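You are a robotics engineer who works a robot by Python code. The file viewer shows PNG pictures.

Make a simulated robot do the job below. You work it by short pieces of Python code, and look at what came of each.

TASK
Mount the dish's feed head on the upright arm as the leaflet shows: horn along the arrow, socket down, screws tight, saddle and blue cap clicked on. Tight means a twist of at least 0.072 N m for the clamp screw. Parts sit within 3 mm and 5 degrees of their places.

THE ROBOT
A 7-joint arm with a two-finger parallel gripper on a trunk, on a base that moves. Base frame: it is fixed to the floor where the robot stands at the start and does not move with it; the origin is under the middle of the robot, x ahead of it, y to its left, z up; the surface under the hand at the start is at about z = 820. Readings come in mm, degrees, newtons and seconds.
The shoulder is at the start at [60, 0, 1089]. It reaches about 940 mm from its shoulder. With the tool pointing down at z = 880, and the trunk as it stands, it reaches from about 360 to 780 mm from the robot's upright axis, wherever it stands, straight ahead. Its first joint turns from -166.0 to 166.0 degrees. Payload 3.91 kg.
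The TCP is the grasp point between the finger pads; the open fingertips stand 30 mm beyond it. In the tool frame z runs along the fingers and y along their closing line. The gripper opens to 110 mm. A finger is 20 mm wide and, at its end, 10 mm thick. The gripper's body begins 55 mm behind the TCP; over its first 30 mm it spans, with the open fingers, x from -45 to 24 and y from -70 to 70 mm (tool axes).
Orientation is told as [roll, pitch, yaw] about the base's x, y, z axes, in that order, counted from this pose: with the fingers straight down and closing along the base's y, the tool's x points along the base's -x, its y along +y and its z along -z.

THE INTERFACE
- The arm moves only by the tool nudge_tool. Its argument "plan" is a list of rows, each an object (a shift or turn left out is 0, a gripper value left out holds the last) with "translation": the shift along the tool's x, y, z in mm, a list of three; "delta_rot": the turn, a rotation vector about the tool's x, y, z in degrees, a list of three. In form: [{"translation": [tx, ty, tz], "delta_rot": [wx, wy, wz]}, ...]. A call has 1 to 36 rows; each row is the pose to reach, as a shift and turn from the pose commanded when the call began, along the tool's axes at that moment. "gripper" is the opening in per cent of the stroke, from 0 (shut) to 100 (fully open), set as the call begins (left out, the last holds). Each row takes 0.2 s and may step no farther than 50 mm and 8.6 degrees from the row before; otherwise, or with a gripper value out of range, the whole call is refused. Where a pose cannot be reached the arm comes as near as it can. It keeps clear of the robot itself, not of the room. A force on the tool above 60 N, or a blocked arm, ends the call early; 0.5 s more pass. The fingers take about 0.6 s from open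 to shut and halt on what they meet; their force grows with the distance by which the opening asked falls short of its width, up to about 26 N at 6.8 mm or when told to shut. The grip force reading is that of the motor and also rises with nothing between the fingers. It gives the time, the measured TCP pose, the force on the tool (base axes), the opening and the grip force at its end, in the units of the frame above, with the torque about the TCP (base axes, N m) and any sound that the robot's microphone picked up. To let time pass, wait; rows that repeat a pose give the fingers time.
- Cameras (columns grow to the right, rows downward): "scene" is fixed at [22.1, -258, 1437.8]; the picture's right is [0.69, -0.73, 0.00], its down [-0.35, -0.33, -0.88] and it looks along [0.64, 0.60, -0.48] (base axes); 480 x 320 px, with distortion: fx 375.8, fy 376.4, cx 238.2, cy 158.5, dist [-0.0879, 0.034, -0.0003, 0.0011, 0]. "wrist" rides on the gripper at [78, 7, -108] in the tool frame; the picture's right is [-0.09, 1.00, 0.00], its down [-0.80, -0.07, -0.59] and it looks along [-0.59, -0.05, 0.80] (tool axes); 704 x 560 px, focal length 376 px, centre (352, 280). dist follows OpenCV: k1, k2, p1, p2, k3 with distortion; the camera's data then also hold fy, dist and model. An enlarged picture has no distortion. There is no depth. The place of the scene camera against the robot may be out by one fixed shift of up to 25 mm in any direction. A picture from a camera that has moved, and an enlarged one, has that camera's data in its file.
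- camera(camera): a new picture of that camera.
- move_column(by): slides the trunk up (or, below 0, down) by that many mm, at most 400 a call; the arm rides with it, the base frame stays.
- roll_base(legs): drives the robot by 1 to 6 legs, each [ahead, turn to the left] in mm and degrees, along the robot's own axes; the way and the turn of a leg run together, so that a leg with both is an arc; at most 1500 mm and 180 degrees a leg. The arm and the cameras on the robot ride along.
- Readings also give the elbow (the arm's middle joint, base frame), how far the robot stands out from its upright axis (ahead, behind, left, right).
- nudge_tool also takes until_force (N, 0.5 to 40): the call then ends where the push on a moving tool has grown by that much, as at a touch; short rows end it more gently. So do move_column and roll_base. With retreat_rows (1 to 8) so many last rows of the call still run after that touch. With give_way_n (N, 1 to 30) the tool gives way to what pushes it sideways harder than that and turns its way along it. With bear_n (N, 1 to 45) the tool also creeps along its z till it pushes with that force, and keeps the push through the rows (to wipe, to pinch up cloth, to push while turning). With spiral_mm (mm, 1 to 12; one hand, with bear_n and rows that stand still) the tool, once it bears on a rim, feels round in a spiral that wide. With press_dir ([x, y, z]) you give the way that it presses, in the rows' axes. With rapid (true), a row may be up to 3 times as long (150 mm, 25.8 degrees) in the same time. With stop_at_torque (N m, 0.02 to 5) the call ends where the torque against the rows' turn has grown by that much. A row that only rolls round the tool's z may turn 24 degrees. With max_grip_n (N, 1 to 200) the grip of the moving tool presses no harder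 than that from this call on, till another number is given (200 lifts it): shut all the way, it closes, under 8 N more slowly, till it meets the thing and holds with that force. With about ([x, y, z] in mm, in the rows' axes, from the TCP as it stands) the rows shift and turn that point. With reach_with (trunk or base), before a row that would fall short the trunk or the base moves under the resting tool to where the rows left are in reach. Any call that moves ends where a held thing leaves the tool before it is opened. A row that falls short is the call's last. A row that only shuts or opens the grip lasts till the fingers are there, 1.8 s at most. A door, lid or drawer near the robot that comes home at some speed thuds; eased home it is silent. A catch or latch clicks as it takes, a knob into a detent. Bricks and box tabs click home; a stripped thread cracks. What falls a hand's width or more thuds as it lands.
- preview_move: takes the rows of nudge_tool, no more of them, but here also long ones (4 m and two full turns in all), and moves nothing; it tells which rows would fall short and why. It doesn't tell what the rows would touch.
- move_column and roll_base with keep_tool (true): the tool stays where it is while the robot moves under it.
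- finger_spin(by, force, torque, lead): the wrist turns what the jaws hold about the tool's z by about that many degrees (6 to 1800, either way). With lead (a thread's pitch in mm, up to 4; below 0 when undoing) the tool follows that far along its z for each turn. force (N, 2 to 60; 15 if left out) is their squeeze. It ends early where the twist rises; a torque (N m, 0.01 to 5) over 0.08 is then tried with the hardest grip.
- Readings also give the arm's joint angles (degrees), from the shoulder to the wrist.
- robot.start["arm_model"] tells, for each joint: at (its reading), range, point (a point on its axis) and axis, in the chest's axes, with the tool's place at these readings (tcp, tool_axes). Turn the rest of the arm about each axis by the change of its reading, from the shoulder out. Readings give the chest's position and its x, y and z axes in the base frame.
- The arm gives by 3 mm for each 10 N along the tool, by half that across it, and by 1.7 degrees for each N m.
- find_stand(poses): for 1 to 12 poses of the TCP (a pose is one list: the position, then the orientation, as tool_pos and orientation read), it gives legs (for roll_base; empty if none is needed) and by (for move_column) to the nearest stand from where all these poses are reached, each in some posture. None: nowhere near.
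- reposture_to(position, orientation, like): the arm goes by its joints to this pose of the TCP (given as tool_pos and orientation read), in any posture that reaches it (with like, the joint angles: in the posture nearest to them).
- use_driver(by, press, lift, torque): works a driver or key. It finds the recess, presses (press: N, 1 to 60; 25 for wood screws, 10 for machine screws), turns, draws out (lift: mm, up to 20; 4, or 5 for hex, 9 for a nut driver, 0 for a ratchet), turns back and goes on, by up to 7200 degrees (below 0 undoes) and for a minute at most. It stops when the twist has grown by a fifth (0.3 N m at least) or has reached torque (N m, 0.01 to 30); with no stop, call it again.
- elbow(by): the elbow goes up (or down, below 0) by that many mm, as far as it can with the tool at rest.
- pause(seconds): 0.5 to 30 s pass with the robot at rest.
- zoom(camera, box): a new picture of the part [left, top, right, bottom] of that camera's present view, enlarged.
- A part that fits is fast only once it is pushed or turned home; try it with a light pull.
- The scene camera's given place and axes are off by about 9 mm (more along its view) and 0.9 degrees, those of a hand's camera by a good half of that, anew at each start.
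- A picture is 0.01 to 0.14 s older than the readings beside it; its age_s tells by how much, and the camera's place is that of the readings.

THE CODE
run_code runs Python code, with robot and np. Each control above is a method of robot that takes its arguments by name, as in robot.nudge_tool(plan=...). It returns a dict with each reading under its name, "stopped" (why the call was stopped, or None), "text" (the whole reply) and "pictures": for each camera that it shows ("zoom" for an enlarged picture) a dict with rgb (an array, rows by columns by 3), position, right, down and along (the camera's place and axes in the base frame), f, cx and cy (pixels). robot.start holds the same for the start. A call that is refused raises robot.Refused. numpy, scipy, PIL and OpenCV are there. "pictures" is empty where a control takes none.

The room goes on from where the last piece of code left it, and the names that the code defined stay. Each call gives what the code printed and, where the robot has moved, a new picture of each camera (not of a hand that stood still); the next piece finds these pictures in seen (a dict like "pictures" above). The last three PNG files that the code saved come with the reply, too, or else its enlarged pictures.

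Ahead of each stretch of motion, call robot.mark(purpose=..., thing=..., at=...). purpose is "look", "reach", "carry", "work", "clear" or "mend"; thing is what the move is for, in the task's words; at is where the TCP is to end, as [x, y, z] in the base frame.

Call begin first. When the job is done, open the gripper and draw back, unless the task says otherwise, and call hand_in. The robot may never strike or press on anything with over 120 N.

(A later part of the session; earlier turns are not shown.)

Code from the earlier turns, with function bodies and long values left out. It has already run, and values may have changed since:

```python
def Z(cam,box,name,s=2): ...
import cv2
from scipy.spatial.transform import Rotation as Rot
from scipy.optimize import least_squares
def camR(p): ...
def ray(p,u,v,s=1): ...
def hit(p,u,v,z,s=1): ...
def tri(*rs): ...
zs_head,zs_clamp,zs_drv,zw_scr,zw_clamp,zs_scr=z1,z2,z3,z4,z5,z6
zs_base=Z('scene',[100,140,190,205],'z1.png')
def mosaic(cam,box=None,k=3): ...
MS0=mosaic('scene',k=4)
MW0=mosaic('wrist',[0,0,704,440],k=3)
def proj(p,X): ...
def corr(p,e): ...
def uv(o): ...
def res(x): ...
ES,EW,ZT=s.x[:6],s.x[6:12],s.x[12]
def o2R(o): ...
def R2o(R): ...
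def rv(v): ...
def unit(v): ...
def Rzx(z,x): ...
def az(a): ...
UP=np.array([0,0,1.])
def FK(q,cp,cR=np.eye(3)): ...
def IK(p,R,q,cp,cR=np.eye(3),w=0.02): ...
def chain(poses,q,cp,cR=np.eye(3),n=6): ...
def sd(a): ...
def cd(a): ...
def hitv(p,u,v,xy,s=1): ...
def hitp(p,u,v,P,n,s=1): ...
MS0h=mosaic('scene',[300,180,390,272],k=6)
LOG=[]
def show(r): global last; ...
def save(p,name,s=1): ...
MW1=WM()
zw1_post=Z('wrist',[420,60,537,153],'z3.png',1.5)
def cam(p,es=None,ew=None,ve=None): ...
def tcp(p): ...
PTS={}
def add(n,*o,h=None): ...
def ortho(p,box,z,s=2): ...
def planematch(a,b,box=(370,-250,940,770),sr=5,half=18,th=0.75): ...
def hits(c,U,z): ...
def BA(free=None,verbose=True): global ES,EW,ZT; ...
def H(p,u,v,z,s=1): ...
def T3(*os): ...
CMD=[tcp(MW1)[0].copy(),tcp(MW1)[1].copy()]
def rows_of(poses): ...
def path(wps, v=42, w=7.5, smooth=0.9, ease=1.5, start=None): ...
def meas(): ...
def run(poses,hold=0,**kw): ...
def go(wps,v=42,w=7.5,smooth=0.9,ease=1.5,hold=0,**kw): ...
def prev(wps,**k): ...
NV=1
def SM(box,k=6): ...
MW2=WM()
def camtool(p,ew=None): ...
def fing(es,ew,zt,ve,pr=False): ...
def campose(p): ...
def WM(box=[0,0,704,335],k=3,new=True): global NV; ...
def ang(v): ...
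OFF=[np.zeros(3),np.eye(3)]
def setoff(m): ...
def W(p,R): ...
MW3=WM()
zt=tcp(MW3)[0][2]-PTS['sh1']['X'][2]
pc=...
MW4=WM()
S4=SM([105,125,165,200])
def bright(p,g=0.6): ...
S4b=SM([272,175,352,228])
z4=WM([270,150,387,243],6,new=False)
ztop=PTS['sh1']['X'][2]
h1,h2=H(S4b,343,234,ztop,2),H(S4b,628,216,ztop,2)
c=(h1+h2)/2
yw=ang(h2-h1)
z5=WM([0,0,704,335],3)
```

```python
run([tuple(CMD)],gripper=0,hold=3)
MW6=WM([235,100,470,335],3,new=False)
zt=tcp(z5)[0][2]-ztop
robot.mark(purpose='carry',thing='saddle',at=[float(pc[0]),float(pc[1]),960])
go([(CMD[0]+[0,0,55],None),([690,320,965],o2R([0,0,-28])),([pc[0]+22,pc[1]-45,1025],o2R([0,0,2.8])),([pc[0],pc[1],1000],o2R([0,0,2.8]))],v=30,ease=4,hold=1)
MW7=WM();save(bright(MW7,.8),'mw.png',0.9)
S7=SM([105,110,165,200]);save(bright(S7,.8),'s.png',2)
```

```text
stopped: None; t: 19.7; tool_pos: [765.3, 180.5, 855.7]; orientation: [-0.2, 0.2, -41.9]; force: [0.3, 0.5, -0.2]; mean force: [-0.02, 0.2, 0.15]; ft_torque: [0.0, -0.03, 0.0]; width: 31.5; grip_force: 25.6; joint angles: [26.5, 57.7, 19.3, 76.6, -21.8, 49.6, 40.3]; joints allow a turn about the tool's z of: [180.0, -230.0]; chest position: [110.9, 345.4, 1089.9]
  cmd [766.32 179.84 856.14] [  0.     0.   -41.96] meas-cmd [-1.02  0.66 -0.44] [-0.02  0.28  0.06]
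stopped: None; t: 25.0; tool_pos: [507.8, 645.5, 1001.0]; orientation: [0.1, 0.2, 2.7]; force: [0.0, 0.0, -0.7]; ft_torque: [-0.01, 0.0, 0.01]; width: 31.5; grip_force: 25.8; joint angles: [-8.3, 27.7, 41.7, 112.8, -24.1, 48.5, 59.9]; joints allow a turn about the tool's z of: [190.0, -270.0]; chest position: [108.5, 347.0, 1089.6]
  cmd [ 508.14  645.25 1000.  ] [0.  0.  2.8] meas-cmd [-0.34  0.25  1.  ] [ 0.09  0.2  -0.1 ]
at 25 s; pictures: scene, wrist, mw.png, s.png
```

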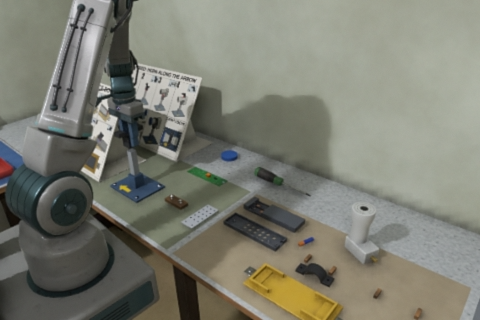

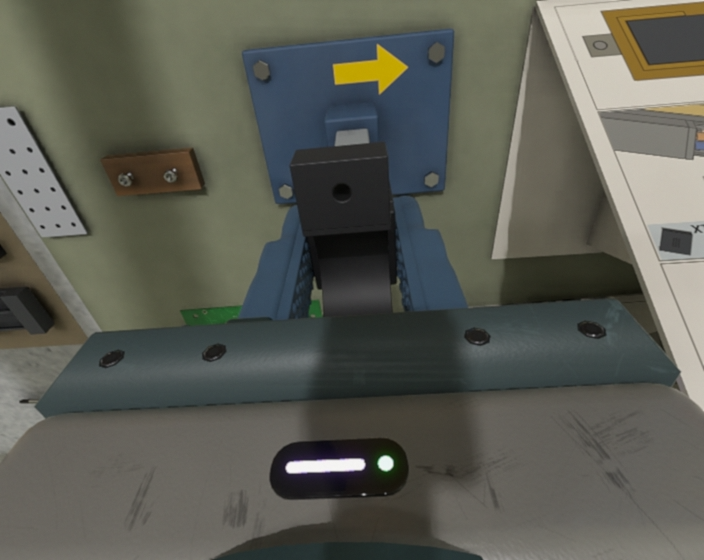

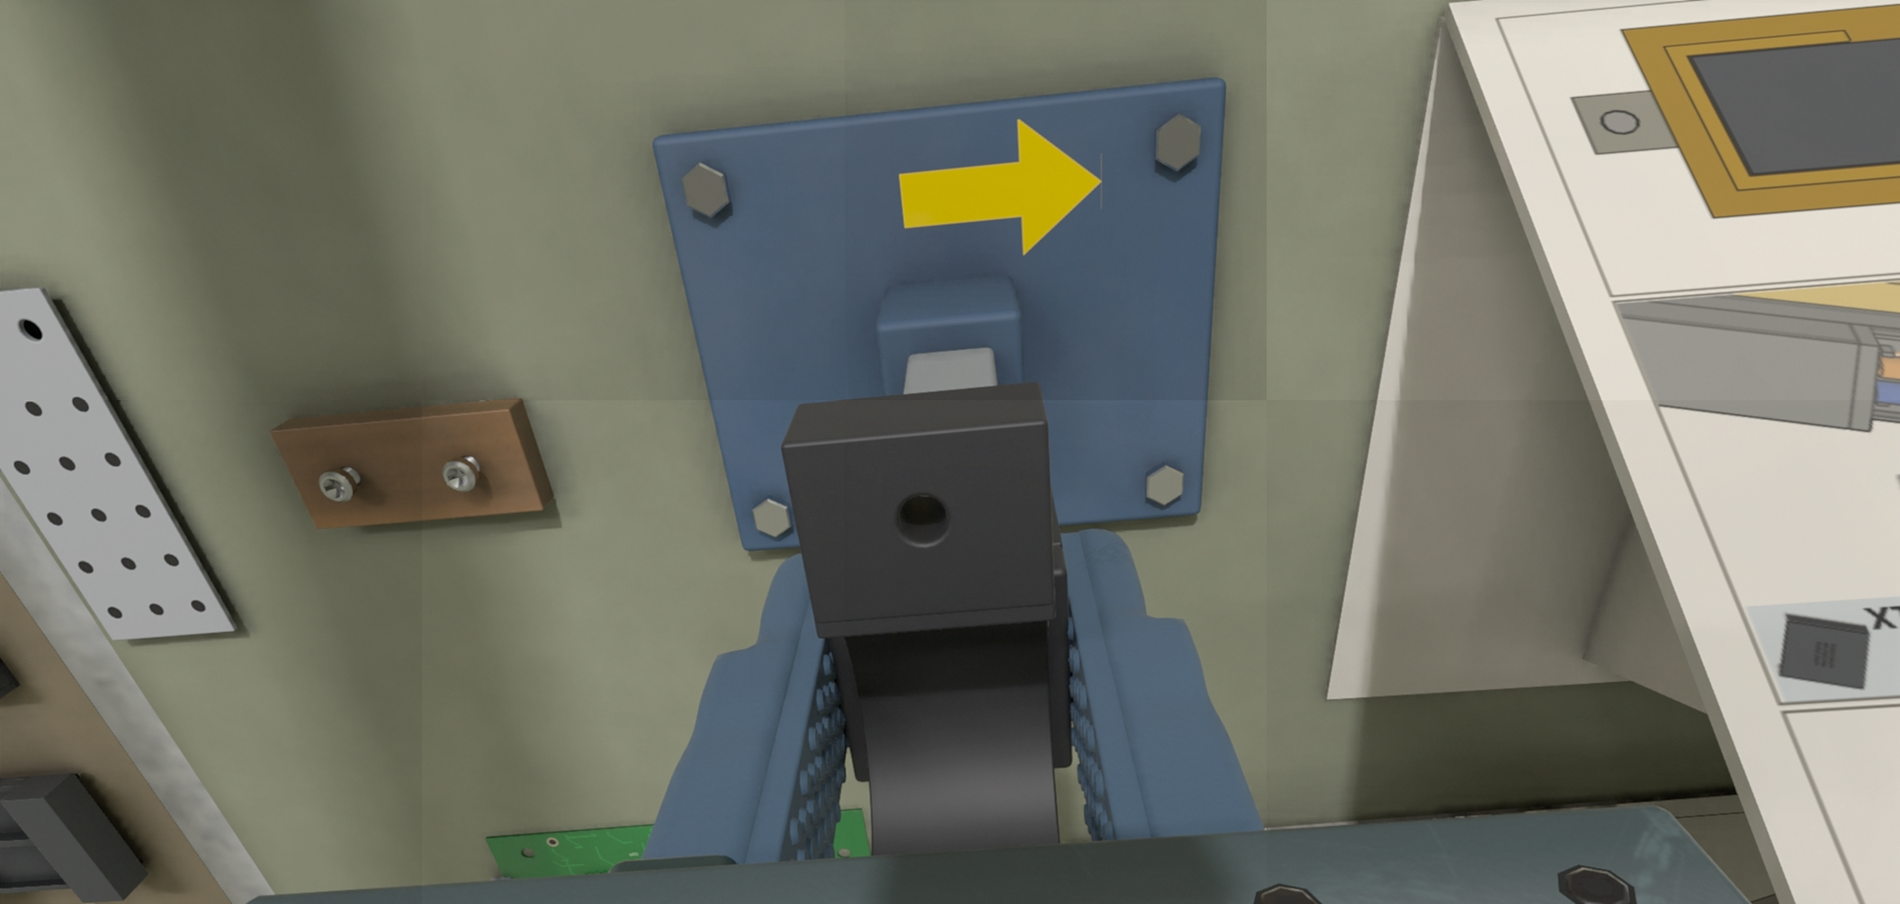

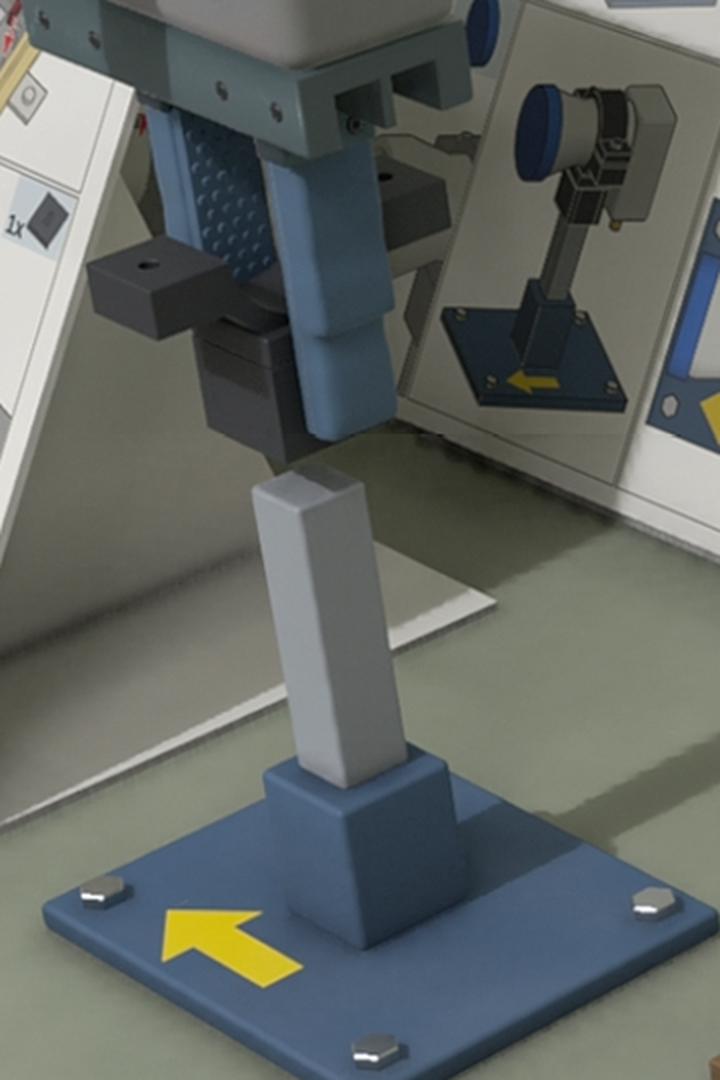

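```python
add(10,(MW7,706,190,.9));add(11,(MW7,771.5,518,.9));add('b3',(MW7,1177.5,143,.9));add('b4',(MW7,1164.5,485.5,.9),(zw1_post,826,613,1.5))
add(4,(MW7,30,329,.9));add('k1',(MW7,198,605.5,.9));add('k2',(MW7,114.5,612,.9));add(6,(MW7,459,477,.9));add(7,(MW7,336,487,.9))
add('a1',(MW7,899,174,.9),(MW1,1365,168),(S7,267,987,2));add('a2',(MW7,904,228,.9),(zw1_post,314,76,1.5),(S7,303,967,2));add('a3',(MW7,1024,256,.9),(zw1_post,556,120,1.5),(S7,263,911,2));add('a4',(MW7,1102,181,.9),(MW1,1504,163),(S7,167,910,2))
add('sh7',(MW7,922,520,.9),(S7,149,264,2));add('sc7',(MW7,783,446,.9),(S7,151,292,2));add('sd7',(MW7,1047,421,.9),(S7,87,263,2))
BA(free=[NV],verbose=False);print(planematch(MW1,MW7),planematch(MS0,MW7),planematch(MW0,MW7));BA()
for n in(10,11,'b3','b4','a1','a2','a3','a4','sh7','sc7','sd7',6,7):print(n,PTS[n]['X'],PTS[n]['r'])
X=lambda n:PTS[n]['X']
PC=(X(10)+X(11)+X('b3')+X('b4'))/4;YAW=ang(X('b3')+X('b4')-X(10)-X(11))-90;print(PC,YAW,ang(X(11)+X('b4')-X(10)-X('b3')))
p,R=tcp(MW7);print('tcp',p,R2o(R))
for u,v in((922,520),(783,446),(1047,421)): q=hit(camtool(MW7),u,v,zt,.9);print(q,p+R@q)
print('socket corner',hitv(cam(S7),286,461,(PC+rv([0,0,YAW])@[-16,-16,0])[:2],2),PC+rv([0,0,YAW])@[-16,-16,0])
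```

```text
31 4 3
(0, 1) 30 median 0.26; ('S', 0) 53 median 0.17; ('S', 1) 95 median 0.1; ('S', 2) 18 median 0.12; (1, 2) 4 median 0.15; (0, 2) 1 median 0.41; (2, 3) 78 median 0.2; ('S', 3) 2 median 0.21; (2, 4) 18 median 0.17; ('S', 4) 52 median 0.09; (3, 4) 20 median 0.14; (1, 4) 15 median 0.16; (4, 5) 22 median 0.23; (1, 6) 31 median 0.23; ('S', 6) 4 median 0.8; (0, 6) 3 median 0.37; 
ES [ -8.36   0.44 -13.87   0.41   0.03   0.94] EW [-0.18  5.96 -2.86  0.11 -0.22  0.05] ZT 819.12
{0: array([-0.36, -0.26,  0.13, -0.07,  0.01, -0.02]), 1: array([-0.38, -0.4 , -0.83, -0.1 ,  0.  ,  0.06]), 2: array([ 0.02,  0.84,  1.07,  0.08, -0.06, -0.05]), 3: array([ 0.26,  0.54, -0.29, -0.01, -0.11, -0.05]), 4: array([-0.81, -0.52,  0.24,  0.04, -0.02,  0.03]), 5: array([ 0.36,  0.46, -0.15, -0.03, -0.02, -0.02]), 6: array([ 1.1 , -0.57, -0.02, -0.06,  0.13,  0.04])}
10 [467.16 585.73 829.91] [0.6, 0.3, 0.5, 0.5]
11 [553.06 589.74 829.96] [0.4, 0.6, 0.3, 0.0]
b3 [461.63 701.38 829.91] [0.7, 0.4, 0.6]
b4 [547.35 705.36 830.85] [0.3, 0.3]
a1 [466.12 633.69 826.92] [0.8, 0.5, 1.7]
a2 [477.94 634.21 827.18] [0.3, 0.4, 0.2]
a3 [485.68 664.59 827.14] [0.3, 0.4, 0.2]
a4 [469.4  684.   827.01] [0.1, 0.3, 0.4]
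sh7 [ 475.98  643.65 1018.44] [0.2, 0.4]
sc7 [ 468.19  630.51 1017.8 ] [0.0, 0.1]
sd7 [ 466.79  656.11 1017.93] [0.2, 0.4]
6 [534.08 505.03 838.12] [1.3, 0.2, 0.6, 0.4]
7 [535.79 469.16 838.03] [1.2, 0.6, 0.7, 0.6]
[507.3  645.55 830.16] 2.783507514368168 2.667727665187169
tcp [ 509.6   645.67 1001.15] [0.04 0.37 2.89]
[ 33.85  -0.31 -17.37] [ 475.92  643.65 1018.74]
[ 42.57 -12.84 -17.37] [ 467.84  630.69 1018.79]
[ 42.69  12.57 -17.37] [ 466.44  656.07 1018.81]
socket corner [493.33 628.12 965.69] [492.1  628.79 830.16]
at 25 s; pictures: none, as the robot has not moved
```

```python
robot.mark(purpose='carry',thing='saddle',at=[507.3,645.5,959])
Rv=o2R([0,-0.25,2.75]);c=CMD[0]+[-1.5,0.3,0]
go([(c+[0,0,-8],Rv),(c+[0,0,-46],Rv)],v=4,smooth=0.3,until_force=12)
print(last['text'])
S8=SM([105,118,165,171]);save(bright(S8,.8),'s.png',2)
```

```text
stopped: stopped in row 14: the force on the tool changed by as much as was asked; the commanded pose now lies on the row's line, as far along as the tool got; t: 28.3; tool_pos: [506.7, 646.0, 961.6]; orientation: [-0.2, -0.1, 2.8]; force: [-1.7, -3.1, 0.3]; ft_torque: [0.01, -0.01, -0.05]; width: 31.5; grip_force: 25.2; joint angles: [-11.8, 31.3, 37.8, 114.8, -28.1, 43.1, 63.5]; joints allow a turn about the tool's z of: [190.0, -270.0]; chest position: [108.5, 346.5, 1089.5]; heard: snap; stopped in row 14: the force on the tool changed by as much as was asked; the commanded pose now lies on the row's line, as far along as the tool got
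  cmd [506.7 646.  961.6] [-0.2 -0.1  2.8] meas-cmd [0. 0. 0.] [0. 0. 0.]
t: 28.3
tool_pos: [506.7, 646.0, 961.6]
orientation: [-0.2, -0.1, 2.8]
force: [-1.7, -3.1, 0.3]
ft_torque: [0.01, -0.01, -0.05]
width: 31.5
grip_force: 25.2
joint angles: [-11.8, 31.3, 37.8, 114.8, -28.1, 43.1, 63.5]
elbow: [382.9, 412.7, 1398.2]
joints allow a turn about the tool's z of: [190.0, -270.0]
trunk travel left (down, up): [-535.0, 75.0]
robot x, y, heading: [106.4, 344.3, -0.2]
stands out: [448.0, 252.0, 360.0, 258.0]
chest position: [108.5, 346.5, 1089.5]
chest axes: [[1.0, -0.0053, 0.0001], [0.0053, 1.0, 0.0002], [-0.0001, -0.0002, 1.0]]
heard: snap
stopped in row 14: the force on the tool changed by as much as was asked; the commanded pose now lies on the row's line, as far along as the tool got
at 28 s; pictures: scene, wrist, s.png
```

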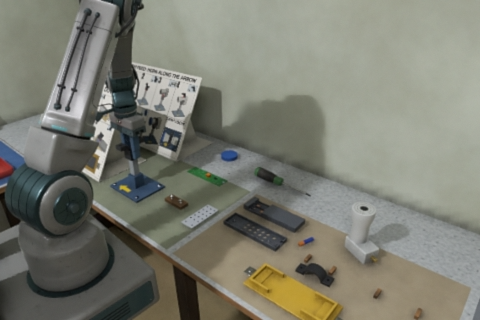

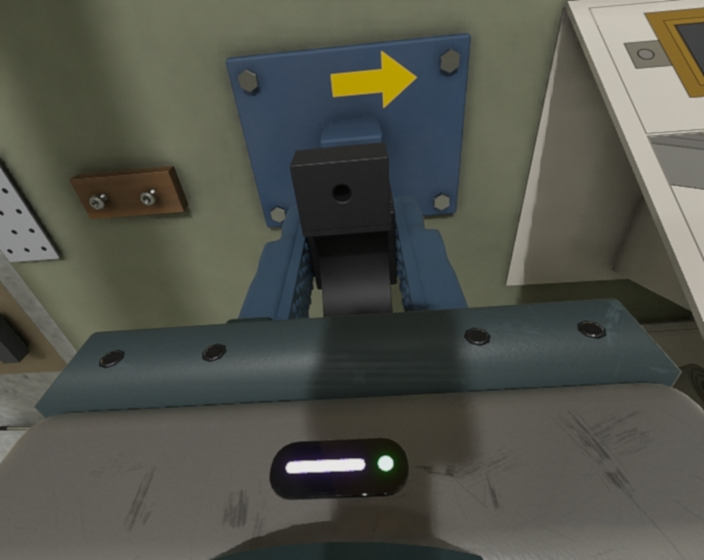

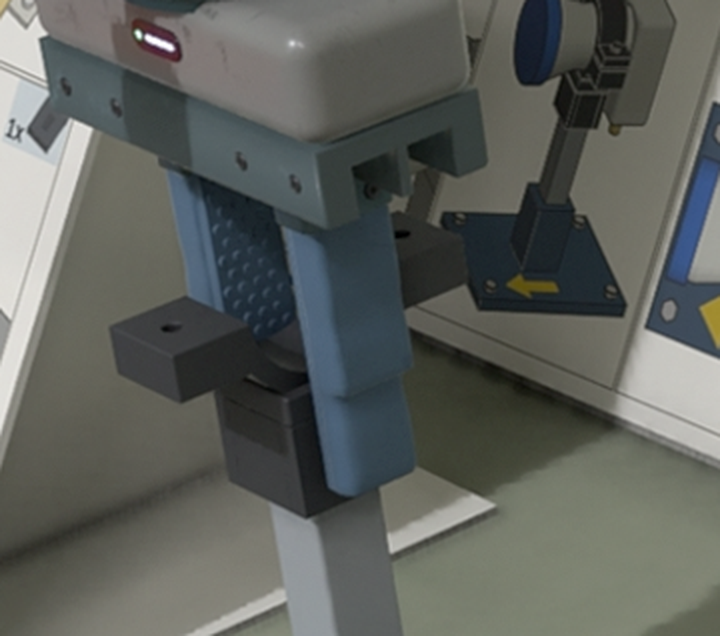

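```python
def show(r):
    global last
    last=r; LOG.append({k:v for k,v in r.items() if k!='pictures'})
    skip=('text','pictures','elbow','stands out','chest axes','robot x, y, heading','trunk travel left (down, up)','chest position',"joints allow a turn about the tool's z of")
    print('; '.join(f'{k}: {v}' for k,v in r.items() if k not in skip and not k.startswith('stopped in')))
    return r
robot.mark(purpose='work',thing='saddle',at=[507,646,960])
c0=CMD[0].copy()
run([(c0+[0,0,-2.5],CMD[1]),(c0+[0,0,-5.5],CMD[1])],hold=2)
run([(c0+[0,0,-2],CMD[1]),(c0+[0,0,1.8],CMD[1])],hold=2)
```

```text
stopped: None; t: 29.2; tool_pos: [506.7, 646.0, 961.5]; orientation: [-0.2, -0.1, 2.8]; force: [-1.7, -7.2, 13.9]; mean force: [-1.73, -6.52, 13.69]; ft_torque: [-0.04, 0.05, 0.0]; width: 31.5; grip_force: 26.3; joint angles: [-12.0, 31.5, 37.7, 114.6, -28.1, 43.2, 63.5]
  cmd [506.7 646.  956.1] [-0.2 -0.1  2.8] meas-cmd [0.  0.  5.4] [0. 0. 0.]
stopped: None; t: 30.1; tool_pos: [506.7, 646.0, 961.6]; orientation: [-0.2, -0.1, 2.8]; force: [0.1, -3.9, -5.1]; mean force: [0.21, -4.83, -4.17]; ft_torque: [0.03, -0.04, 0.01]; width: 31.5; grip_force: 26.2; joint angles: [-11.9, 31.2, 37.7, 114.9, -28.0, 43.1, 63.4]
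  cmd [506.7 646.  963.4] [-0.2 -0.1  2.8] meas-cmd [ 0.   0.  -1.8] [0. 0. 0.]
at 30 s; pictures: scene, wrist
```

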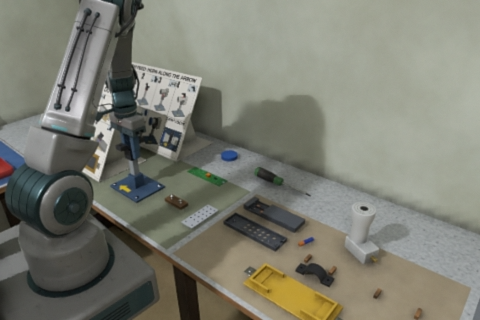

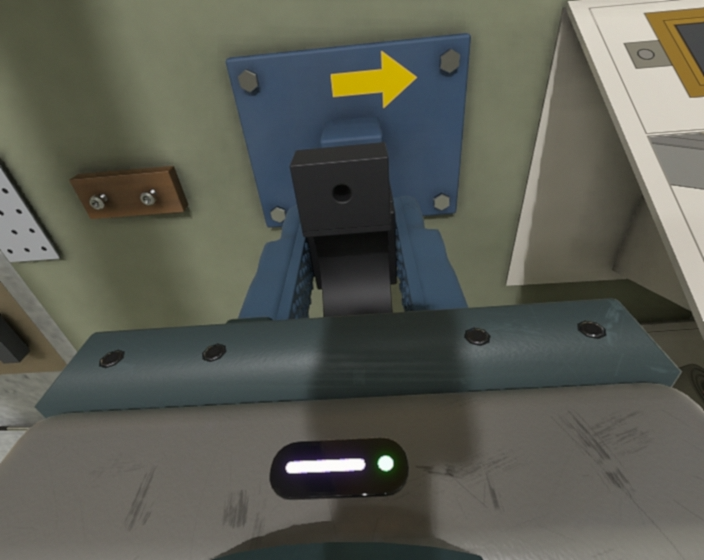

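```python
MW8=WM()
def edgefit(model,x0,views,sr=(8,4,3),prior=None,draw=None,mins=3,gam=0.7):
    # model(x,c,i) -> list of polylines (N x 3), visible edges for camera c; fit to picture gradients
    x=np.array(x0,float);G=[cv2.GaussianBlur((255*(p['rgb']/255.)**gam).astype(np.float32),(0,0),1.0) for p in views]
    cs=[p['c'] if 'c' in p else cam(p) for p in views]
    def pts(x,i):
        U=[];Nn=[]
        for Lq in model(x,cs[i],i):
            u=proj(cs[i],np.array(Lq));t=np.gradient(u,axis=0);t/=np.linalg.norm(t,axis=1)[:,None]+1e-9;U.append(u);Nn.append(t[:,::-1]*[1,-1])
        return np.concatenate(U),np.concatenate(Nn)
    for r in sr:
        M=[]
        for i in range(len(views)):
            U,Nn=pts(x,i);s=np.arange(-r-1,r+1.01,0.25);Q=(U[:,None]+s[None,:,None]*Nn[:,None]).astype(np.float32)
            I=cv2.remap(G[i],Q[...,0],Q[...,1],cv2.INTER_CUBIC,borderMode=cv2.BORDER_REPLICATE);g=np.linalg.norm(I[:,8:]-I[:,:-8],axis=2);ss=s[4:-4]
            j=(g*np.exp(-0.5*(ss/r/1.3)**2)).argmax(1);ok=(g[np.arange(len(j)),j]>mins*2)&(j>0)&(j<len(ss)-1)&(U>2).all(1)&(U[:,0]<G[i].shape[1]-2)&(U[:,1]<G[i].shape[0]-2)
            M.append((U+ss[j][:,None]*Nn,Nn,ok))
        def f(x):
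            o=[(((pts(x,i)[0]-T)*Nn).sum(1))[ok] for i,(T,Nn,ok) in enumerate(M)]
            if prior is not None: o.append((x-x0)/np.array(prior))
            return np.concatenate(o)
        s_=least_squares(f,x,loss='cauchy',f_scale=1.0,max_nfev=30);x=s_.x
    if sr: print('fit',x,'median px',np.median(np.abs(s_.fun)).round(2),'n',[int(m[2].sum()) for m in M])
    if draw:
        ims=[]
        for i,p in enumerate(views):
            U,_=pts(x,i);h,w=p['rgb'].shape[:2];a=np.maximum(U.min(0)-25,0).astype(int);b=np.minimum(U.max(0)+25,[w,h]).astype(int)
            k=min(560/(b[1]-a[1]),1500/len(views)/(b[0]-a[0]));im=cv2.resize(bright(p,gam)[a[1]:b[1],a[0]:b[0]],None,fx=k,fy=k,interpolation=cv2.INTER_CUBIC)
            for u in U: cv2.circle(im,tuple((((u-a+.5)*k-.5)*16).astype(int)),16,(255,0,0),-1,cv2.LINE_AA,4)
            ims.append(np.pad(im,((0,562-im.shape[0]),(0,4),(0,0))))
        save(np.concatenate(ims,1),draw)
    return x
def seg(a,b,n=10,m=0.1): return np.array(a,float)+np.linspace(m,1-m,n)[:,None]*(np.array(b,float)-a)
def circ(c,n,r,a0=0,a1=360,k=30,x=None):
    R=Rzx(n,x if x is not None else ([1,0,0] if abs(unit(n)[0])<.9 else [0,1,0]));t=np.radians(np.linspace(a0,a1,k));return np.array(c)+r*(np.cos(t)[:,None]*R[:,0]+np.sin(t)[:,None]*R[:,1])
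def sil(a,b,r,c,n=8,r2=None):
    a=np.array(a,float);b=np.array(b,float);d=unit(b-a);v=c['position']-a;v=v-d*(v@d);D=np.linalg.norm(v);v/=D;w=np.cross(d,v);r2=r if r2 is None else r2
    return [seg(a+r*(v*r/D+s*w*np.sqrt(1-(r/D)**2)),b+r2*(v*r2/D+s*w*np.sqrt(1-(r2/D)**2)),n) for s in(1,-1)]
def boxsil(c0,R,h,rr,c,n=8):
    out=[];o=R.T@(c['position']-c0);h=np.array(h,float)
    for k in range(3):
        i,j=(k+1)%3,(k+2)%3
        for si in(1,-1):
            for sj in(1,-1):
                if (o[i]*si>h[i])!=(o[j]*sj>h[j]):
                    m=np.zeros(3);m[i]=si*(h[i]-rr);m[j]=sj*(h[j]-rr);e=np.zeros(3);e[k]=h[k]-rr;w=unit(np.cross(e,o-m));w*=np.sign(w[i]*si+w[j]*sj)
                    out.append(seg(c0+R@(m+rr*w-e),c0+R@(m+rr*w+e),n))
    return out
def headmodel(x,c,i):
    o=np.array([x[0],x[1],ZT]);s=az(x[2]);R=np.array([s,np.cross(UP,s),UP]).T
    L_=boxsil(o+UP*16+s*(x[4]-x[3])/2,R,[(x[3]+x[4])/2,x[6],16],4,c)+sil(o+UP*40,o+UP*73,20,c)
    if i<3: L_+=[circ(o+UP*x[5],UP,x[7]),circ(o+UP*x[5],UP,x[8],k=14)]
    if i in(0,3): L_+=sil(o+UP*16+s*(x[4]+5),o+UP*16+s*(x[4]+15),4.7,c,5)
    return L_
ht=T3((zs_head,603,189,2),(MW2,110,1070,1))[0] if False else tri(ray(cam(zs_head),603,189,2),ray(cam(MW2),38*3,356*3))[0];print(ht)
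xh=edgefit(headmodel,[ht[0],ht[1],-111,22,52,ht[2]-ZT,22,27,9],[MS0h,MW2,MW4,MW0],sr=(10,6,3),draw='z1.png')
print('leaflet',T3((MS0,389,729),(MW7,1443,12,.9)))
for uvs in((MW7,1450,4,.9),(MW7,1785,900,.9),(MW1,2112,800)): print(hitp(cam(uvs[0]),uvs[1],uvs[2],X('lf'),az(92.7),*uvs[3:]))
print(hitp(cam(MS0),497,363,X('lf'),az(92.7)),X('lf'))
```

```text
[702.92   6.45 940.73]
fit [ 703.04    6.07 -112.62   22.24   50.17  121.26   22.03   26.91    8.83] median px 0.45 n [101, 53, 46, 44]
leaflet (array([438.83, 762.3 , 821.8 ]), [0.21, 0.21])
[437.15 760.84 829.  ]
[ 544.39  765.9  1007.35]
[ 587.88  767.95 1076.05]
[ 587.38  767.93 1083.51] [630.19 769.95 820.66]
at 30 s; pictures: z1.png
```

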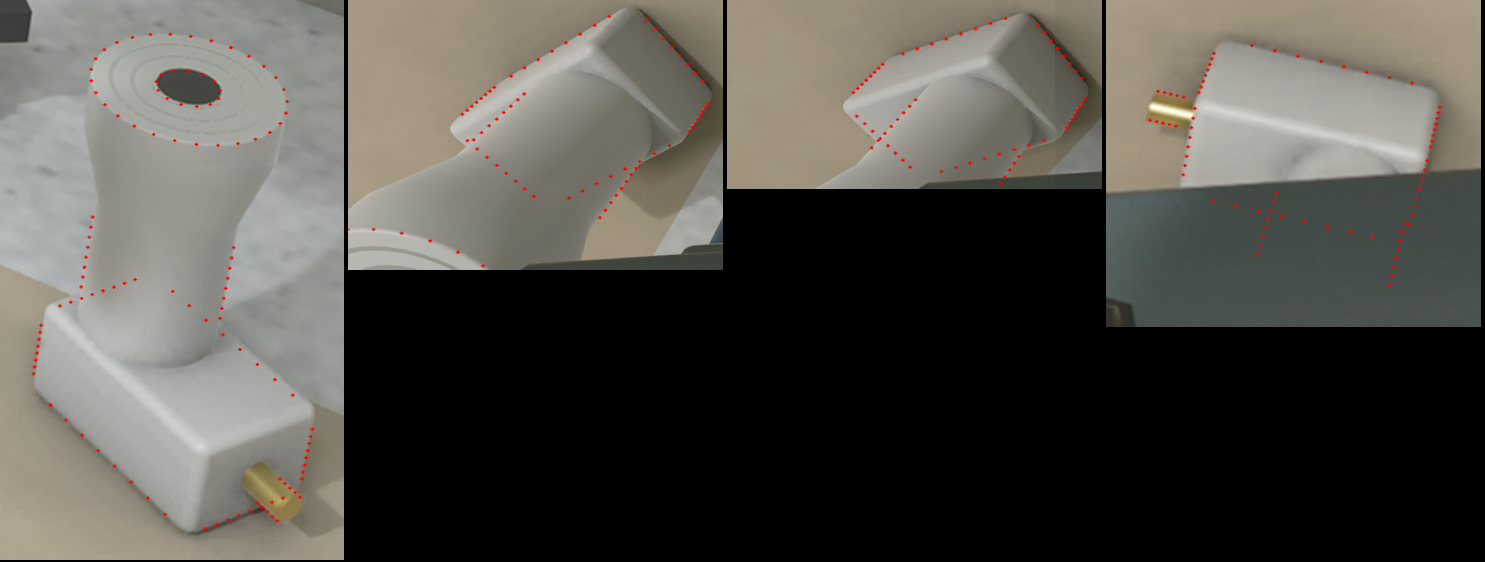

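```python
HO=np.array([xh[0],xh[1],ZT]);sdir=az(xh[2]);A=az(90+2.75);EX=az(2.75)
Rg=Rzx(sdir*sd(60)-UP*cd(60),UP);Pg=HO+UP*13+sdir*22-30*Rg[:,2];print(Pg,R2o(Rg))
OFF[0]=np.array([0,0,-1.]);OFF[1]=np.eye(3)
robot.mark(purpose='clear',thing='saddle',at=[507,646,1030])
run([(c0,CMD[1])],gripper=66,hold=1)
robot.mark(purpose='reach',thing='feed head',at=[float(v) for v in Pg])
from scipy.spatial.transform import Slerp
def mix(R1,R2,t): return Slerp([0,1],Rot.from_matrix([R1,R2]))(t).as_matrix()
go([(c0+[0,0,85],None),([680,290,1010],mix(CMD[1],Rg,.65)),W(Pg-150*Rg[:,2],Rg),W(Pg-75*Rg[:,2],Rg)],ease=2,hold=1)
MW9=WM();save(bright(MW9,.8),'mw.png',0.6)
```

```text
[704.57   9.74 847.12] [ 0.   60.   67.38]
stopped: None; t: 30.9; tool_pos: [507.0, 647.2, 960.5]; orientation: [-0.1, -0.2, 2.8]; force: [0.4, -0.7, 0.2]; ft_torque: [-0.01, -0.01, -0.02]; width: 72.9; grip_force: 0.0; joint angles: [-12.1, 31.3, 37.6, 114.8, -28.0, 42.9, 63.5]
  cmd [506.7 646.  961.6] [-0.2 -0.1  2.8] meas-cmd [ 0.3  1.2 -1.1] [ 0.1  -0.09  0.  ]
stopped: None; t: 35.3; tool_pos: [729.3, 69.2, 885.2]; orientation: [0.0, 59.7, 67.2]; force: [0.0, -0.7, -0.1]; ft_torque: [0.02, 0.0, -0.04]; width: 72.9; grip_force: 0.1; joint angles: [19.6, 67.8, 17.9, 68.3, -73.9, 86.1, -41.5]
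  cmd [729.56  69.7  885.62] [ 0.   60.   67.38] meas-cmd [-0.26 -0.5  -0.42] [ 0.28 -0.12 -0.18]
at 35 s; pictures: scene, wrist, mw.png
```

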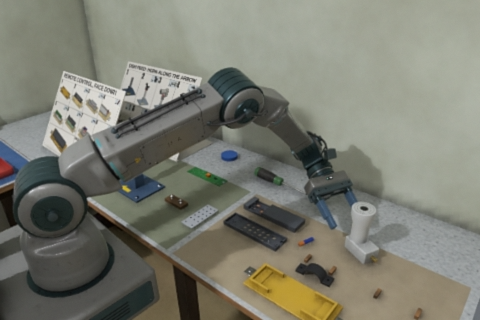

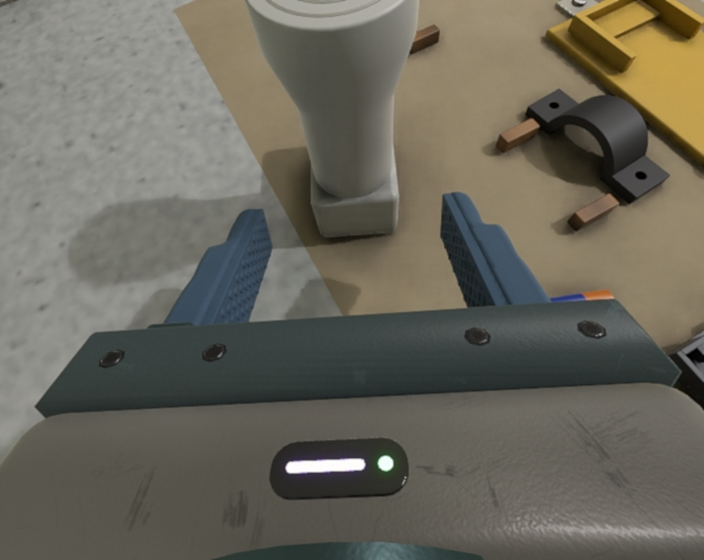

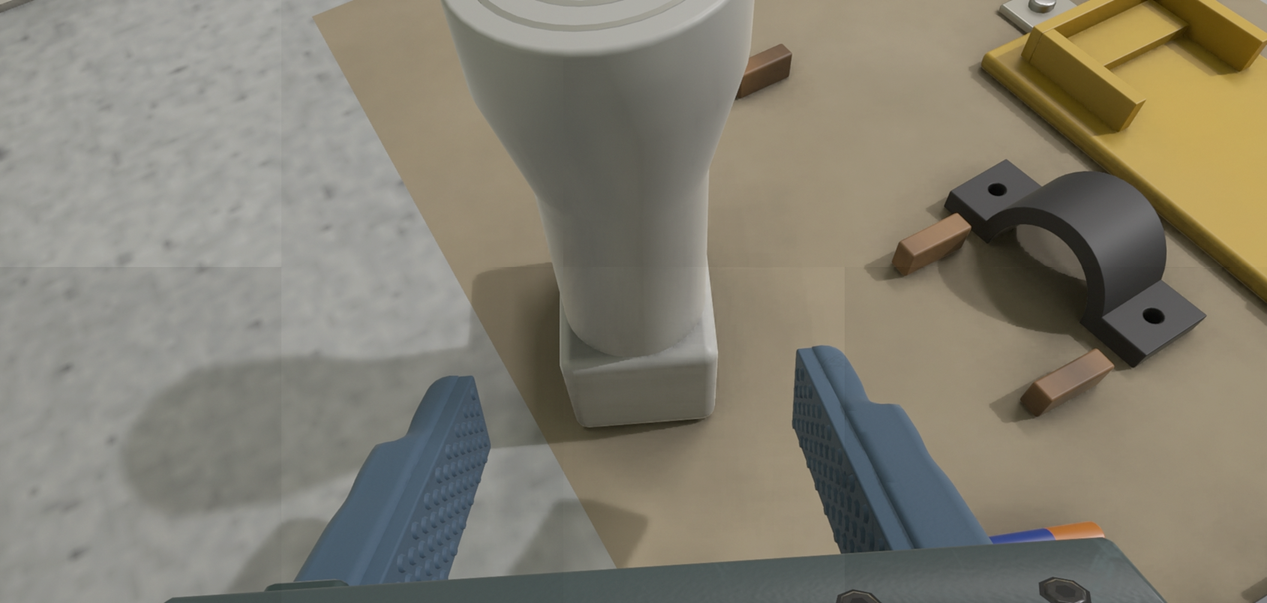

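```python
add(2,(MW9,1154,316,.6));add(3,(MW9,997,189,.6))
print(planematch(MS0,MW9),planematch(MW0,MW9),planematch(MW2,MW9),planematch(MW7,MW8),planematch(MW1,MW8));BA()
print(PTS[2]['X'],PTS[2]['r'],PTS[3]['X'],PTS[3]['r'])
def headL(o,R,c,parts):
    # R: columns socket, side, horn
    s,a=R[:,0],R[:,2];L_=[]
    if 'b' in parts: L_+=boxsil(o+a*17+s*14,R,[36,22,17],4,c)
    if 'n' in parts: L_+=sil(o+a*46,o+a*78,20,c)
    if 'h' in parts: L_+=sil(o+a*107,o+a*120,27,c,6)
    if 'r' in parts: L_+=[circ(o+a*121,a,26.9,k=40)]
    if 'i' in parts: L_+=[circ(o+a*121,a,8.9,k=14)]
    if 's' in parts: L_+=sil(o+a*17+s*55,o+a*17+s*65,4.7,c,5)
    return L_
hm=lambda x,c,i: headL(np.array([x[0],x[1],x[3]]),rv([0,0,x[2]]),c,['bnhris','bnr','bn','bs','bnhr'][i])
xh=edgefit(hm,[xh[0],xh[1],xh[2],ZT],[MS0h,MW2,MW4,MW0,MW9],sr=(8,5,3),draw='z1.png')
setoff(MW9)
```

```text
71 0 0 28 14
(0, 1) 30 median 0.25; ('S', 0) 53 median 0.18; ('S', 1) 95 median 0.1; ('S', 2) 18 median 0.12; (1, 2) 4 median 0.15; (0, 2) 1 median 0.42; (2, 3) 78 median 0.2; ('S', 3) 2 median 0.21; (2, 4) 18 median 0.17; ('S', 4) 52 median 0.09; (3, 4) 20 median 0.14; (1, 4) 15 median 0.16; (4, 5) 22 median 0.23; (1, 6) 31 median 0.21; ('S', 6) 4 median 0.85; (0, 6) 3 median 0.38; ('S', 8) 71 median 0.11; (6, 7) 28 median 0.22; (1, 7) 14 median 0.36; 
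ES [ -8.68   0.58 -13.7    0.42   0.05   0.96] EW [-0.16  5.95 -2.67  0.12 -0.22  0.07] ZT 818.8
{0: array([-0.34, -0.04,  0.11, -0.07,  0.  , -0.04]), 1: array([-0.15, -0.1 , -0.82, -0.11,  0.  ,  0.04]), 2: array([ 0.14,  0.95,  0.99,  0.08, -0.06, -0.06]), 3: array([ 0.38,  0.66, -0.4 , -0.01, -0.11, -0.06]), 4: array([-0.67, -0.39,  0.18,  0.04, -0.02,  0.02]), 5: array([ 0.49,  0.59, -0.25, -0.02, -0.02, -0.03]), 6: array([ 1.41, -0.23, -0.01, -0.07,  0.14,  0.  ]), 7: array([-0.51, -1.18,  0.62, -0.  , -0.03,  0.11]), 8: array([-0.29, -0.29, -0.25, -0.04,  0.02, -0.02])}
[557.87  68.31 825.31] [0.5, 0.4, 0.6, 0.2] [565.55   2.74 825.39] [0.1, 0.1, 0.2]
fit [ 703.1     6.14 -112.81  819.02] median px 0.49 n [129, 58, 48, 44, 63]
offset [ 0.52 -0.11 -1.59] [ 0.31 -0.16 -0.24]
at 35 s; pictures: z1.png
```

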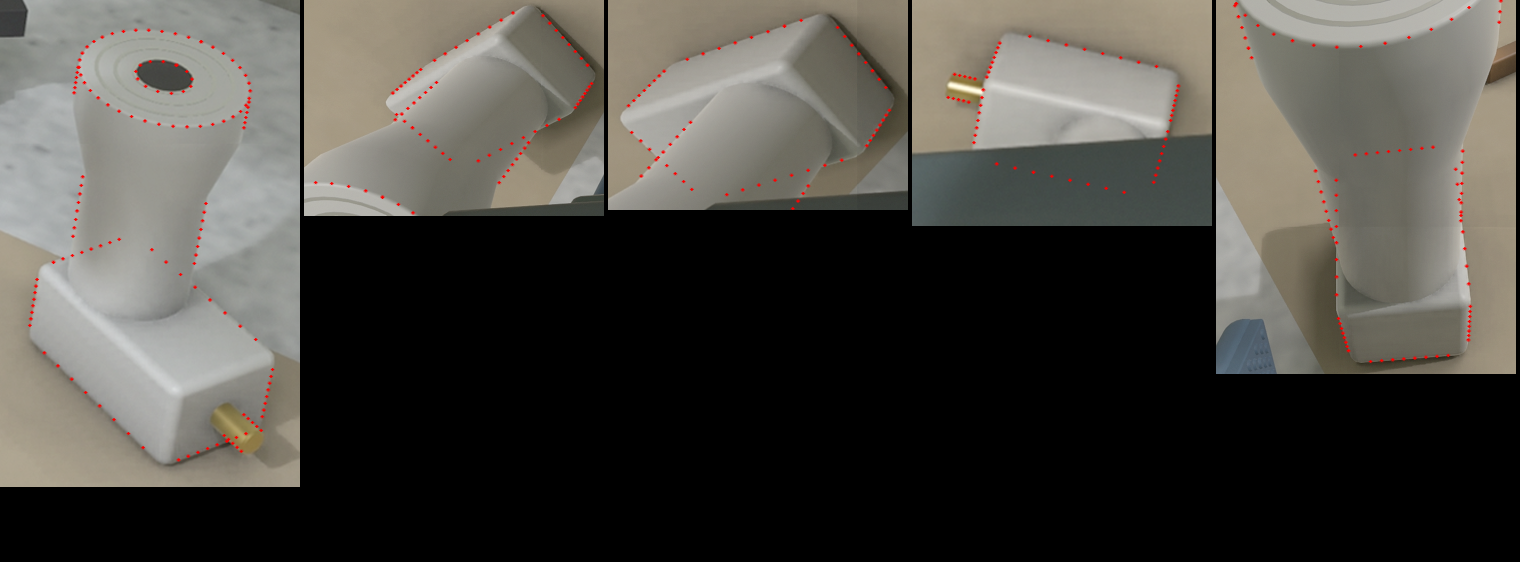

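```python
HO=np.array([xh[0],xh[1],ZT]);sdir=az(xh[2])
Rg=Rzx(sdir*sd(60)-UP*cd(60),UP);Pg=HO+UP*13.5+sdir*22-30*Rg[:,2]
go([W(Pg,Rg)],v=20,ease=2)
run([tuple(CMD)],gripper=0,hold=3)
MW10=WM();save(bright(MW10,.8),'mw.png',0.5)
print(planematch(MS0,MW10),planematch(MW9,MW10,half=12));BA(free=[NV])
p,R=tcp(MW10);HRt=R.T@rv([0,0,xh[2]]);HOt=R.T@(HO-p);print(HOt,HRt)
PC=(X(10)+X(11)+X('b3')+X('b4'))/4;ZS=tcp(MW8)[0][2]-zt;print(PC,ZS)
HRf=np.array([-UP,np.cross(A,-UP),A]).T;HOf=np.r_[PC[:2],ZS]-57*A
Rp=HRf@HRt.T;Pp=HOf-Rp@HOt;print(Pp,R2o(Rp))
def chest(): return np.array(last['chest position']),np.array(last['chest axes']).T
def qnow(): return np.array(last['joint angles'])
Rm=lambda t: rv([0,0,-154.6*t])@rv(Rg[:,1]*(-30*min(1,t*1.5)))@Rg
print(R2o(Rm(1)))
wp=[(CMD[0]+[0,0,70],Rm(0.03)),([640,170,975],Rm(.33)),([570,350,1020],Rm(.66)),([Pp[0]+5,Pp[1]-90,1075],Rp),(Pp+[0,0,70],Rp),(Pp+[0,0,32],Rp)]
chain([(i,*w) for i,w in enumerate(wp)],qnow(),*chest())
prev(wp,v=32,w=7,ease=3)
```

```text
stopped: None; t: 37.1; tool_pos: [704.2, 10.2, 846.6]; orientation: [0.4, 60.1, 68.0]; force: [-0.6, 0.4, -0.7]; ft_torque: [-0.03, 0.01, 0.0]; width: 72.9; grip_force: 0.0; joint angles: [24.4, 70.4, 15.9, 69.8, -77.9, 80.5, -40.5]
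  cmd [704.12   9.92 848.89] [ 0.06 60.35 67.49] meas-cmd [ 0.08  0.28 -2.29] [0.3  0.06 0.22]
stopped: None; t: 38.2; tool_pos: [704.3, 10.2, 846.4]; orientation: [-0.5, 60.3, 67.0]; force: [-0.1, -1.0, 0.3]; mean force: [0.05, 0.21, -0.01]; ft_torque: [0.02, -0.02, -0.02]; width: 43.6; grip_force: 25.7; joint angles: [24.2, 70.4, 15.7, 70.0, -78.1, 80.4, -39.9]
  cmd [704.12   9.92 848.89] [ 0.06 60.35 67.49] meas-cmd [ 0.18  0.28 -2.49] [-0.06 -0.28 -0.  ]
34 121
('S', 9) 34 median 0.13; (8, 9) 121 median 0.11; 
ES [ -8.68   0.58 -13.7    0.42   0.05   0.96] EW [-0.16  5.95 -2.67  0.12 -0.22  0.07] ZT 818.8
{9: array([-0.24, -0.27,  0.81, -0.04, -0.03,  0.01])}
[-21.78   0.04  19.45] [[ 0.5  -0.    0.87]
 [ 0.01 -1.   -0.  ]
 [ 0.87  0.01 -0.5 ]]
[507.68 645.88 829.85] 978.1152241155415
[509.18 617.47 984.23] [ -0.45 -29.69 -87.3 ]
[ -0.    30.   -87.41]
0 [ 26.  64.  18.  69. -73.  86. -45.] err 0.0 0.0 elbow [ 496.  199. 1224.]
1 [ 27.  54.  26.  75. -34. 101. -11.] err 0.0 0.0 elbow [ 469.  209. 1285.]
2 [ 28.  30.  29. 106.   3.  72.  33.] err 0.0 0.0 elbow [ 371.  255. 1402.]
3 [-19.  19.  25. 112. -30.  75. 145.] err 0.0 0.0 elbow [ 309.  409. 1440.]
4 [-28.  29.  27. 101. -30.  80. 154.] err 0.0 0.0 elbow [ 348.  458. 1408.]
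5 [-29.  32.  26. 103. -32.  76. 157.] err 0.0 0.0 elbow [ 363.  468. 1396.]
35 rows: every row is in reach
at 38 s; pictures: scene, wrist, mw.png
```

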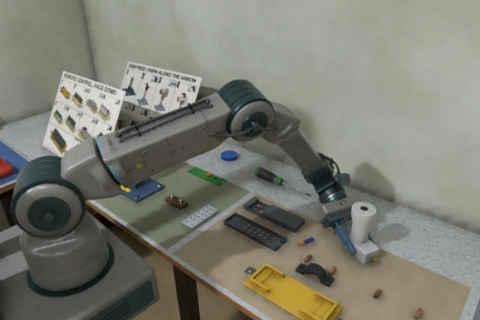

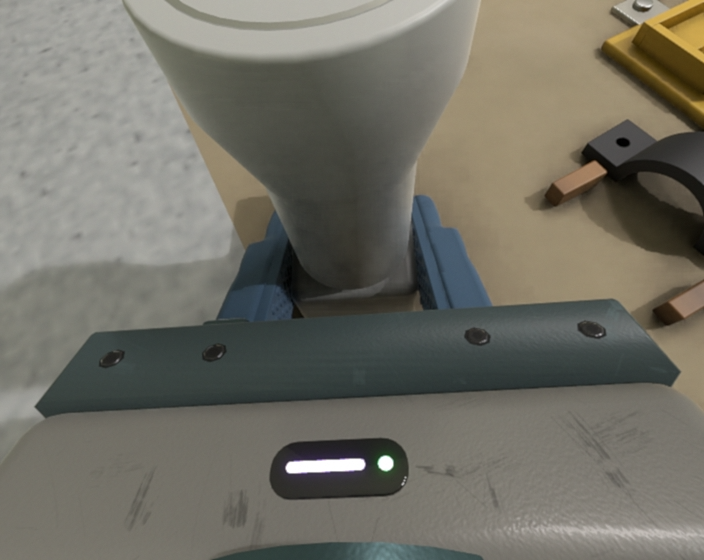

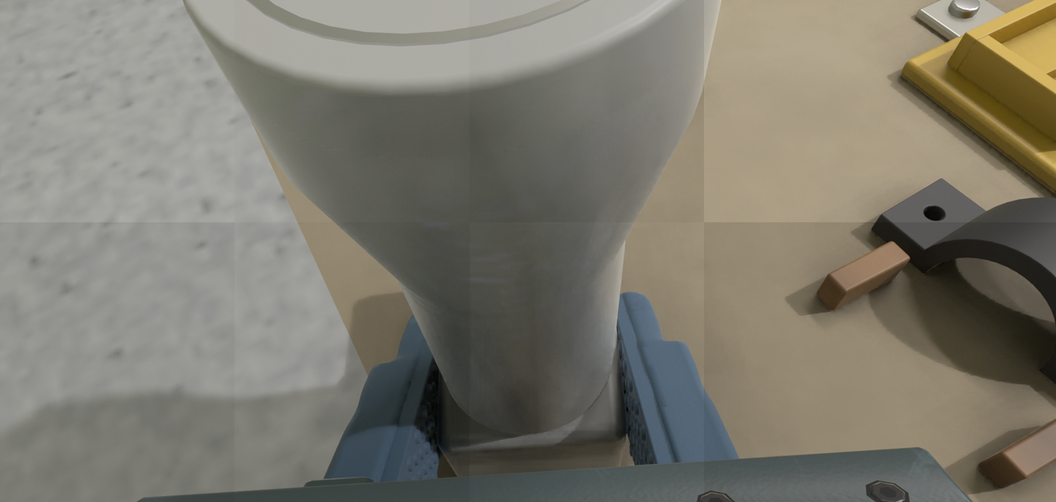

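```python
q1=qnow();q2,_=IK(Pp+[0,0,30],Rp,np.array([-20,30,33,105,-34,75,157.]),*chest())
def Rj(t): return FK(q1+(q2-q1)*t,*chest())[1]
wp=[(CMD[0]+[0,0,60],mix(CMD[1],Rj(.33),.08)),([650,170,965],Rj(.33)),([580,350,1015],Rj(.68)),([Pp[0]+8,Pp[1]-90,1035],Rp),(Pp+[0,-8,48],Rp),(Pp+[0,0,20],Rp)]
chain([(i,*w) for i,w in enumerate(wp)],qnow(),*chest())
P=path(wp,v=32,w=7,ease=3);t=robot.preview_move(plan=rows_of(P))['text'];print(len(P),t)
if t.startswith('every') and len(P)<36:
    robot.mark(purpose='carry',thing='feed head',at=[float(v) for v in Pp])
    run(P,hold=1)
    MW11=WM();save(bright(MW11,.8),'mw.png',0.6)
    S11=SM([90,95,170,195]);save(bright(S11,.8),'s.png',2)
```

```text
0 [ 25.  63.  17.  73. -76.  82. -39.] err 0.0 0.0 elbow [ 494.  200. 1230.]
1 [ 19.  42.  22. 103. -66.  72.  27.] err 0.0 0.0 elbow [ 437.  264. 1351.]
2 [  5.  25.  27. 117. -48.  68.  90.] err 0.0 0.0 elbow [ 363.  343. 1420.]
3 [-16.  23.  29. 114. -34.  72. 151.] err 0.0 0.0 elbow [ 338.  411. 1427.]
4 [-25.  30.  30. 104. -33.  78. 157.] err 0.0 0.0 elbow [ 362.  453. 1402.]
5 [-26.  34.  30. 104. -34.  76. 159.] err 0.0 0.0 elbow [ 376.  465. 1388.]
32 every row is in reach
stopped: None; t: 45.1; tool_pos: [511.1, 616.7, 1002.9]; orientation: [-0.2, -29.7, -87.2]; force: [-0.1, -0.3, -1.1]; ft_torque: [-0.01, 0.0, -0.06]; width: 43.6; grip_force: 25.8; joint angles: [-25.8, 33.4, 29.5, 104.1, -34.7, 75.3, 159.1]
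  cmd [ 509.18  617.47 1004.23] [ -0.45 -29.69 -87.3 ] meas-cmd [ 1.92 -0.77 -1.33] [ 0.   -0.22  0.22]
at 45 s; pictures: scene, wrist, mw.png, s.png
```

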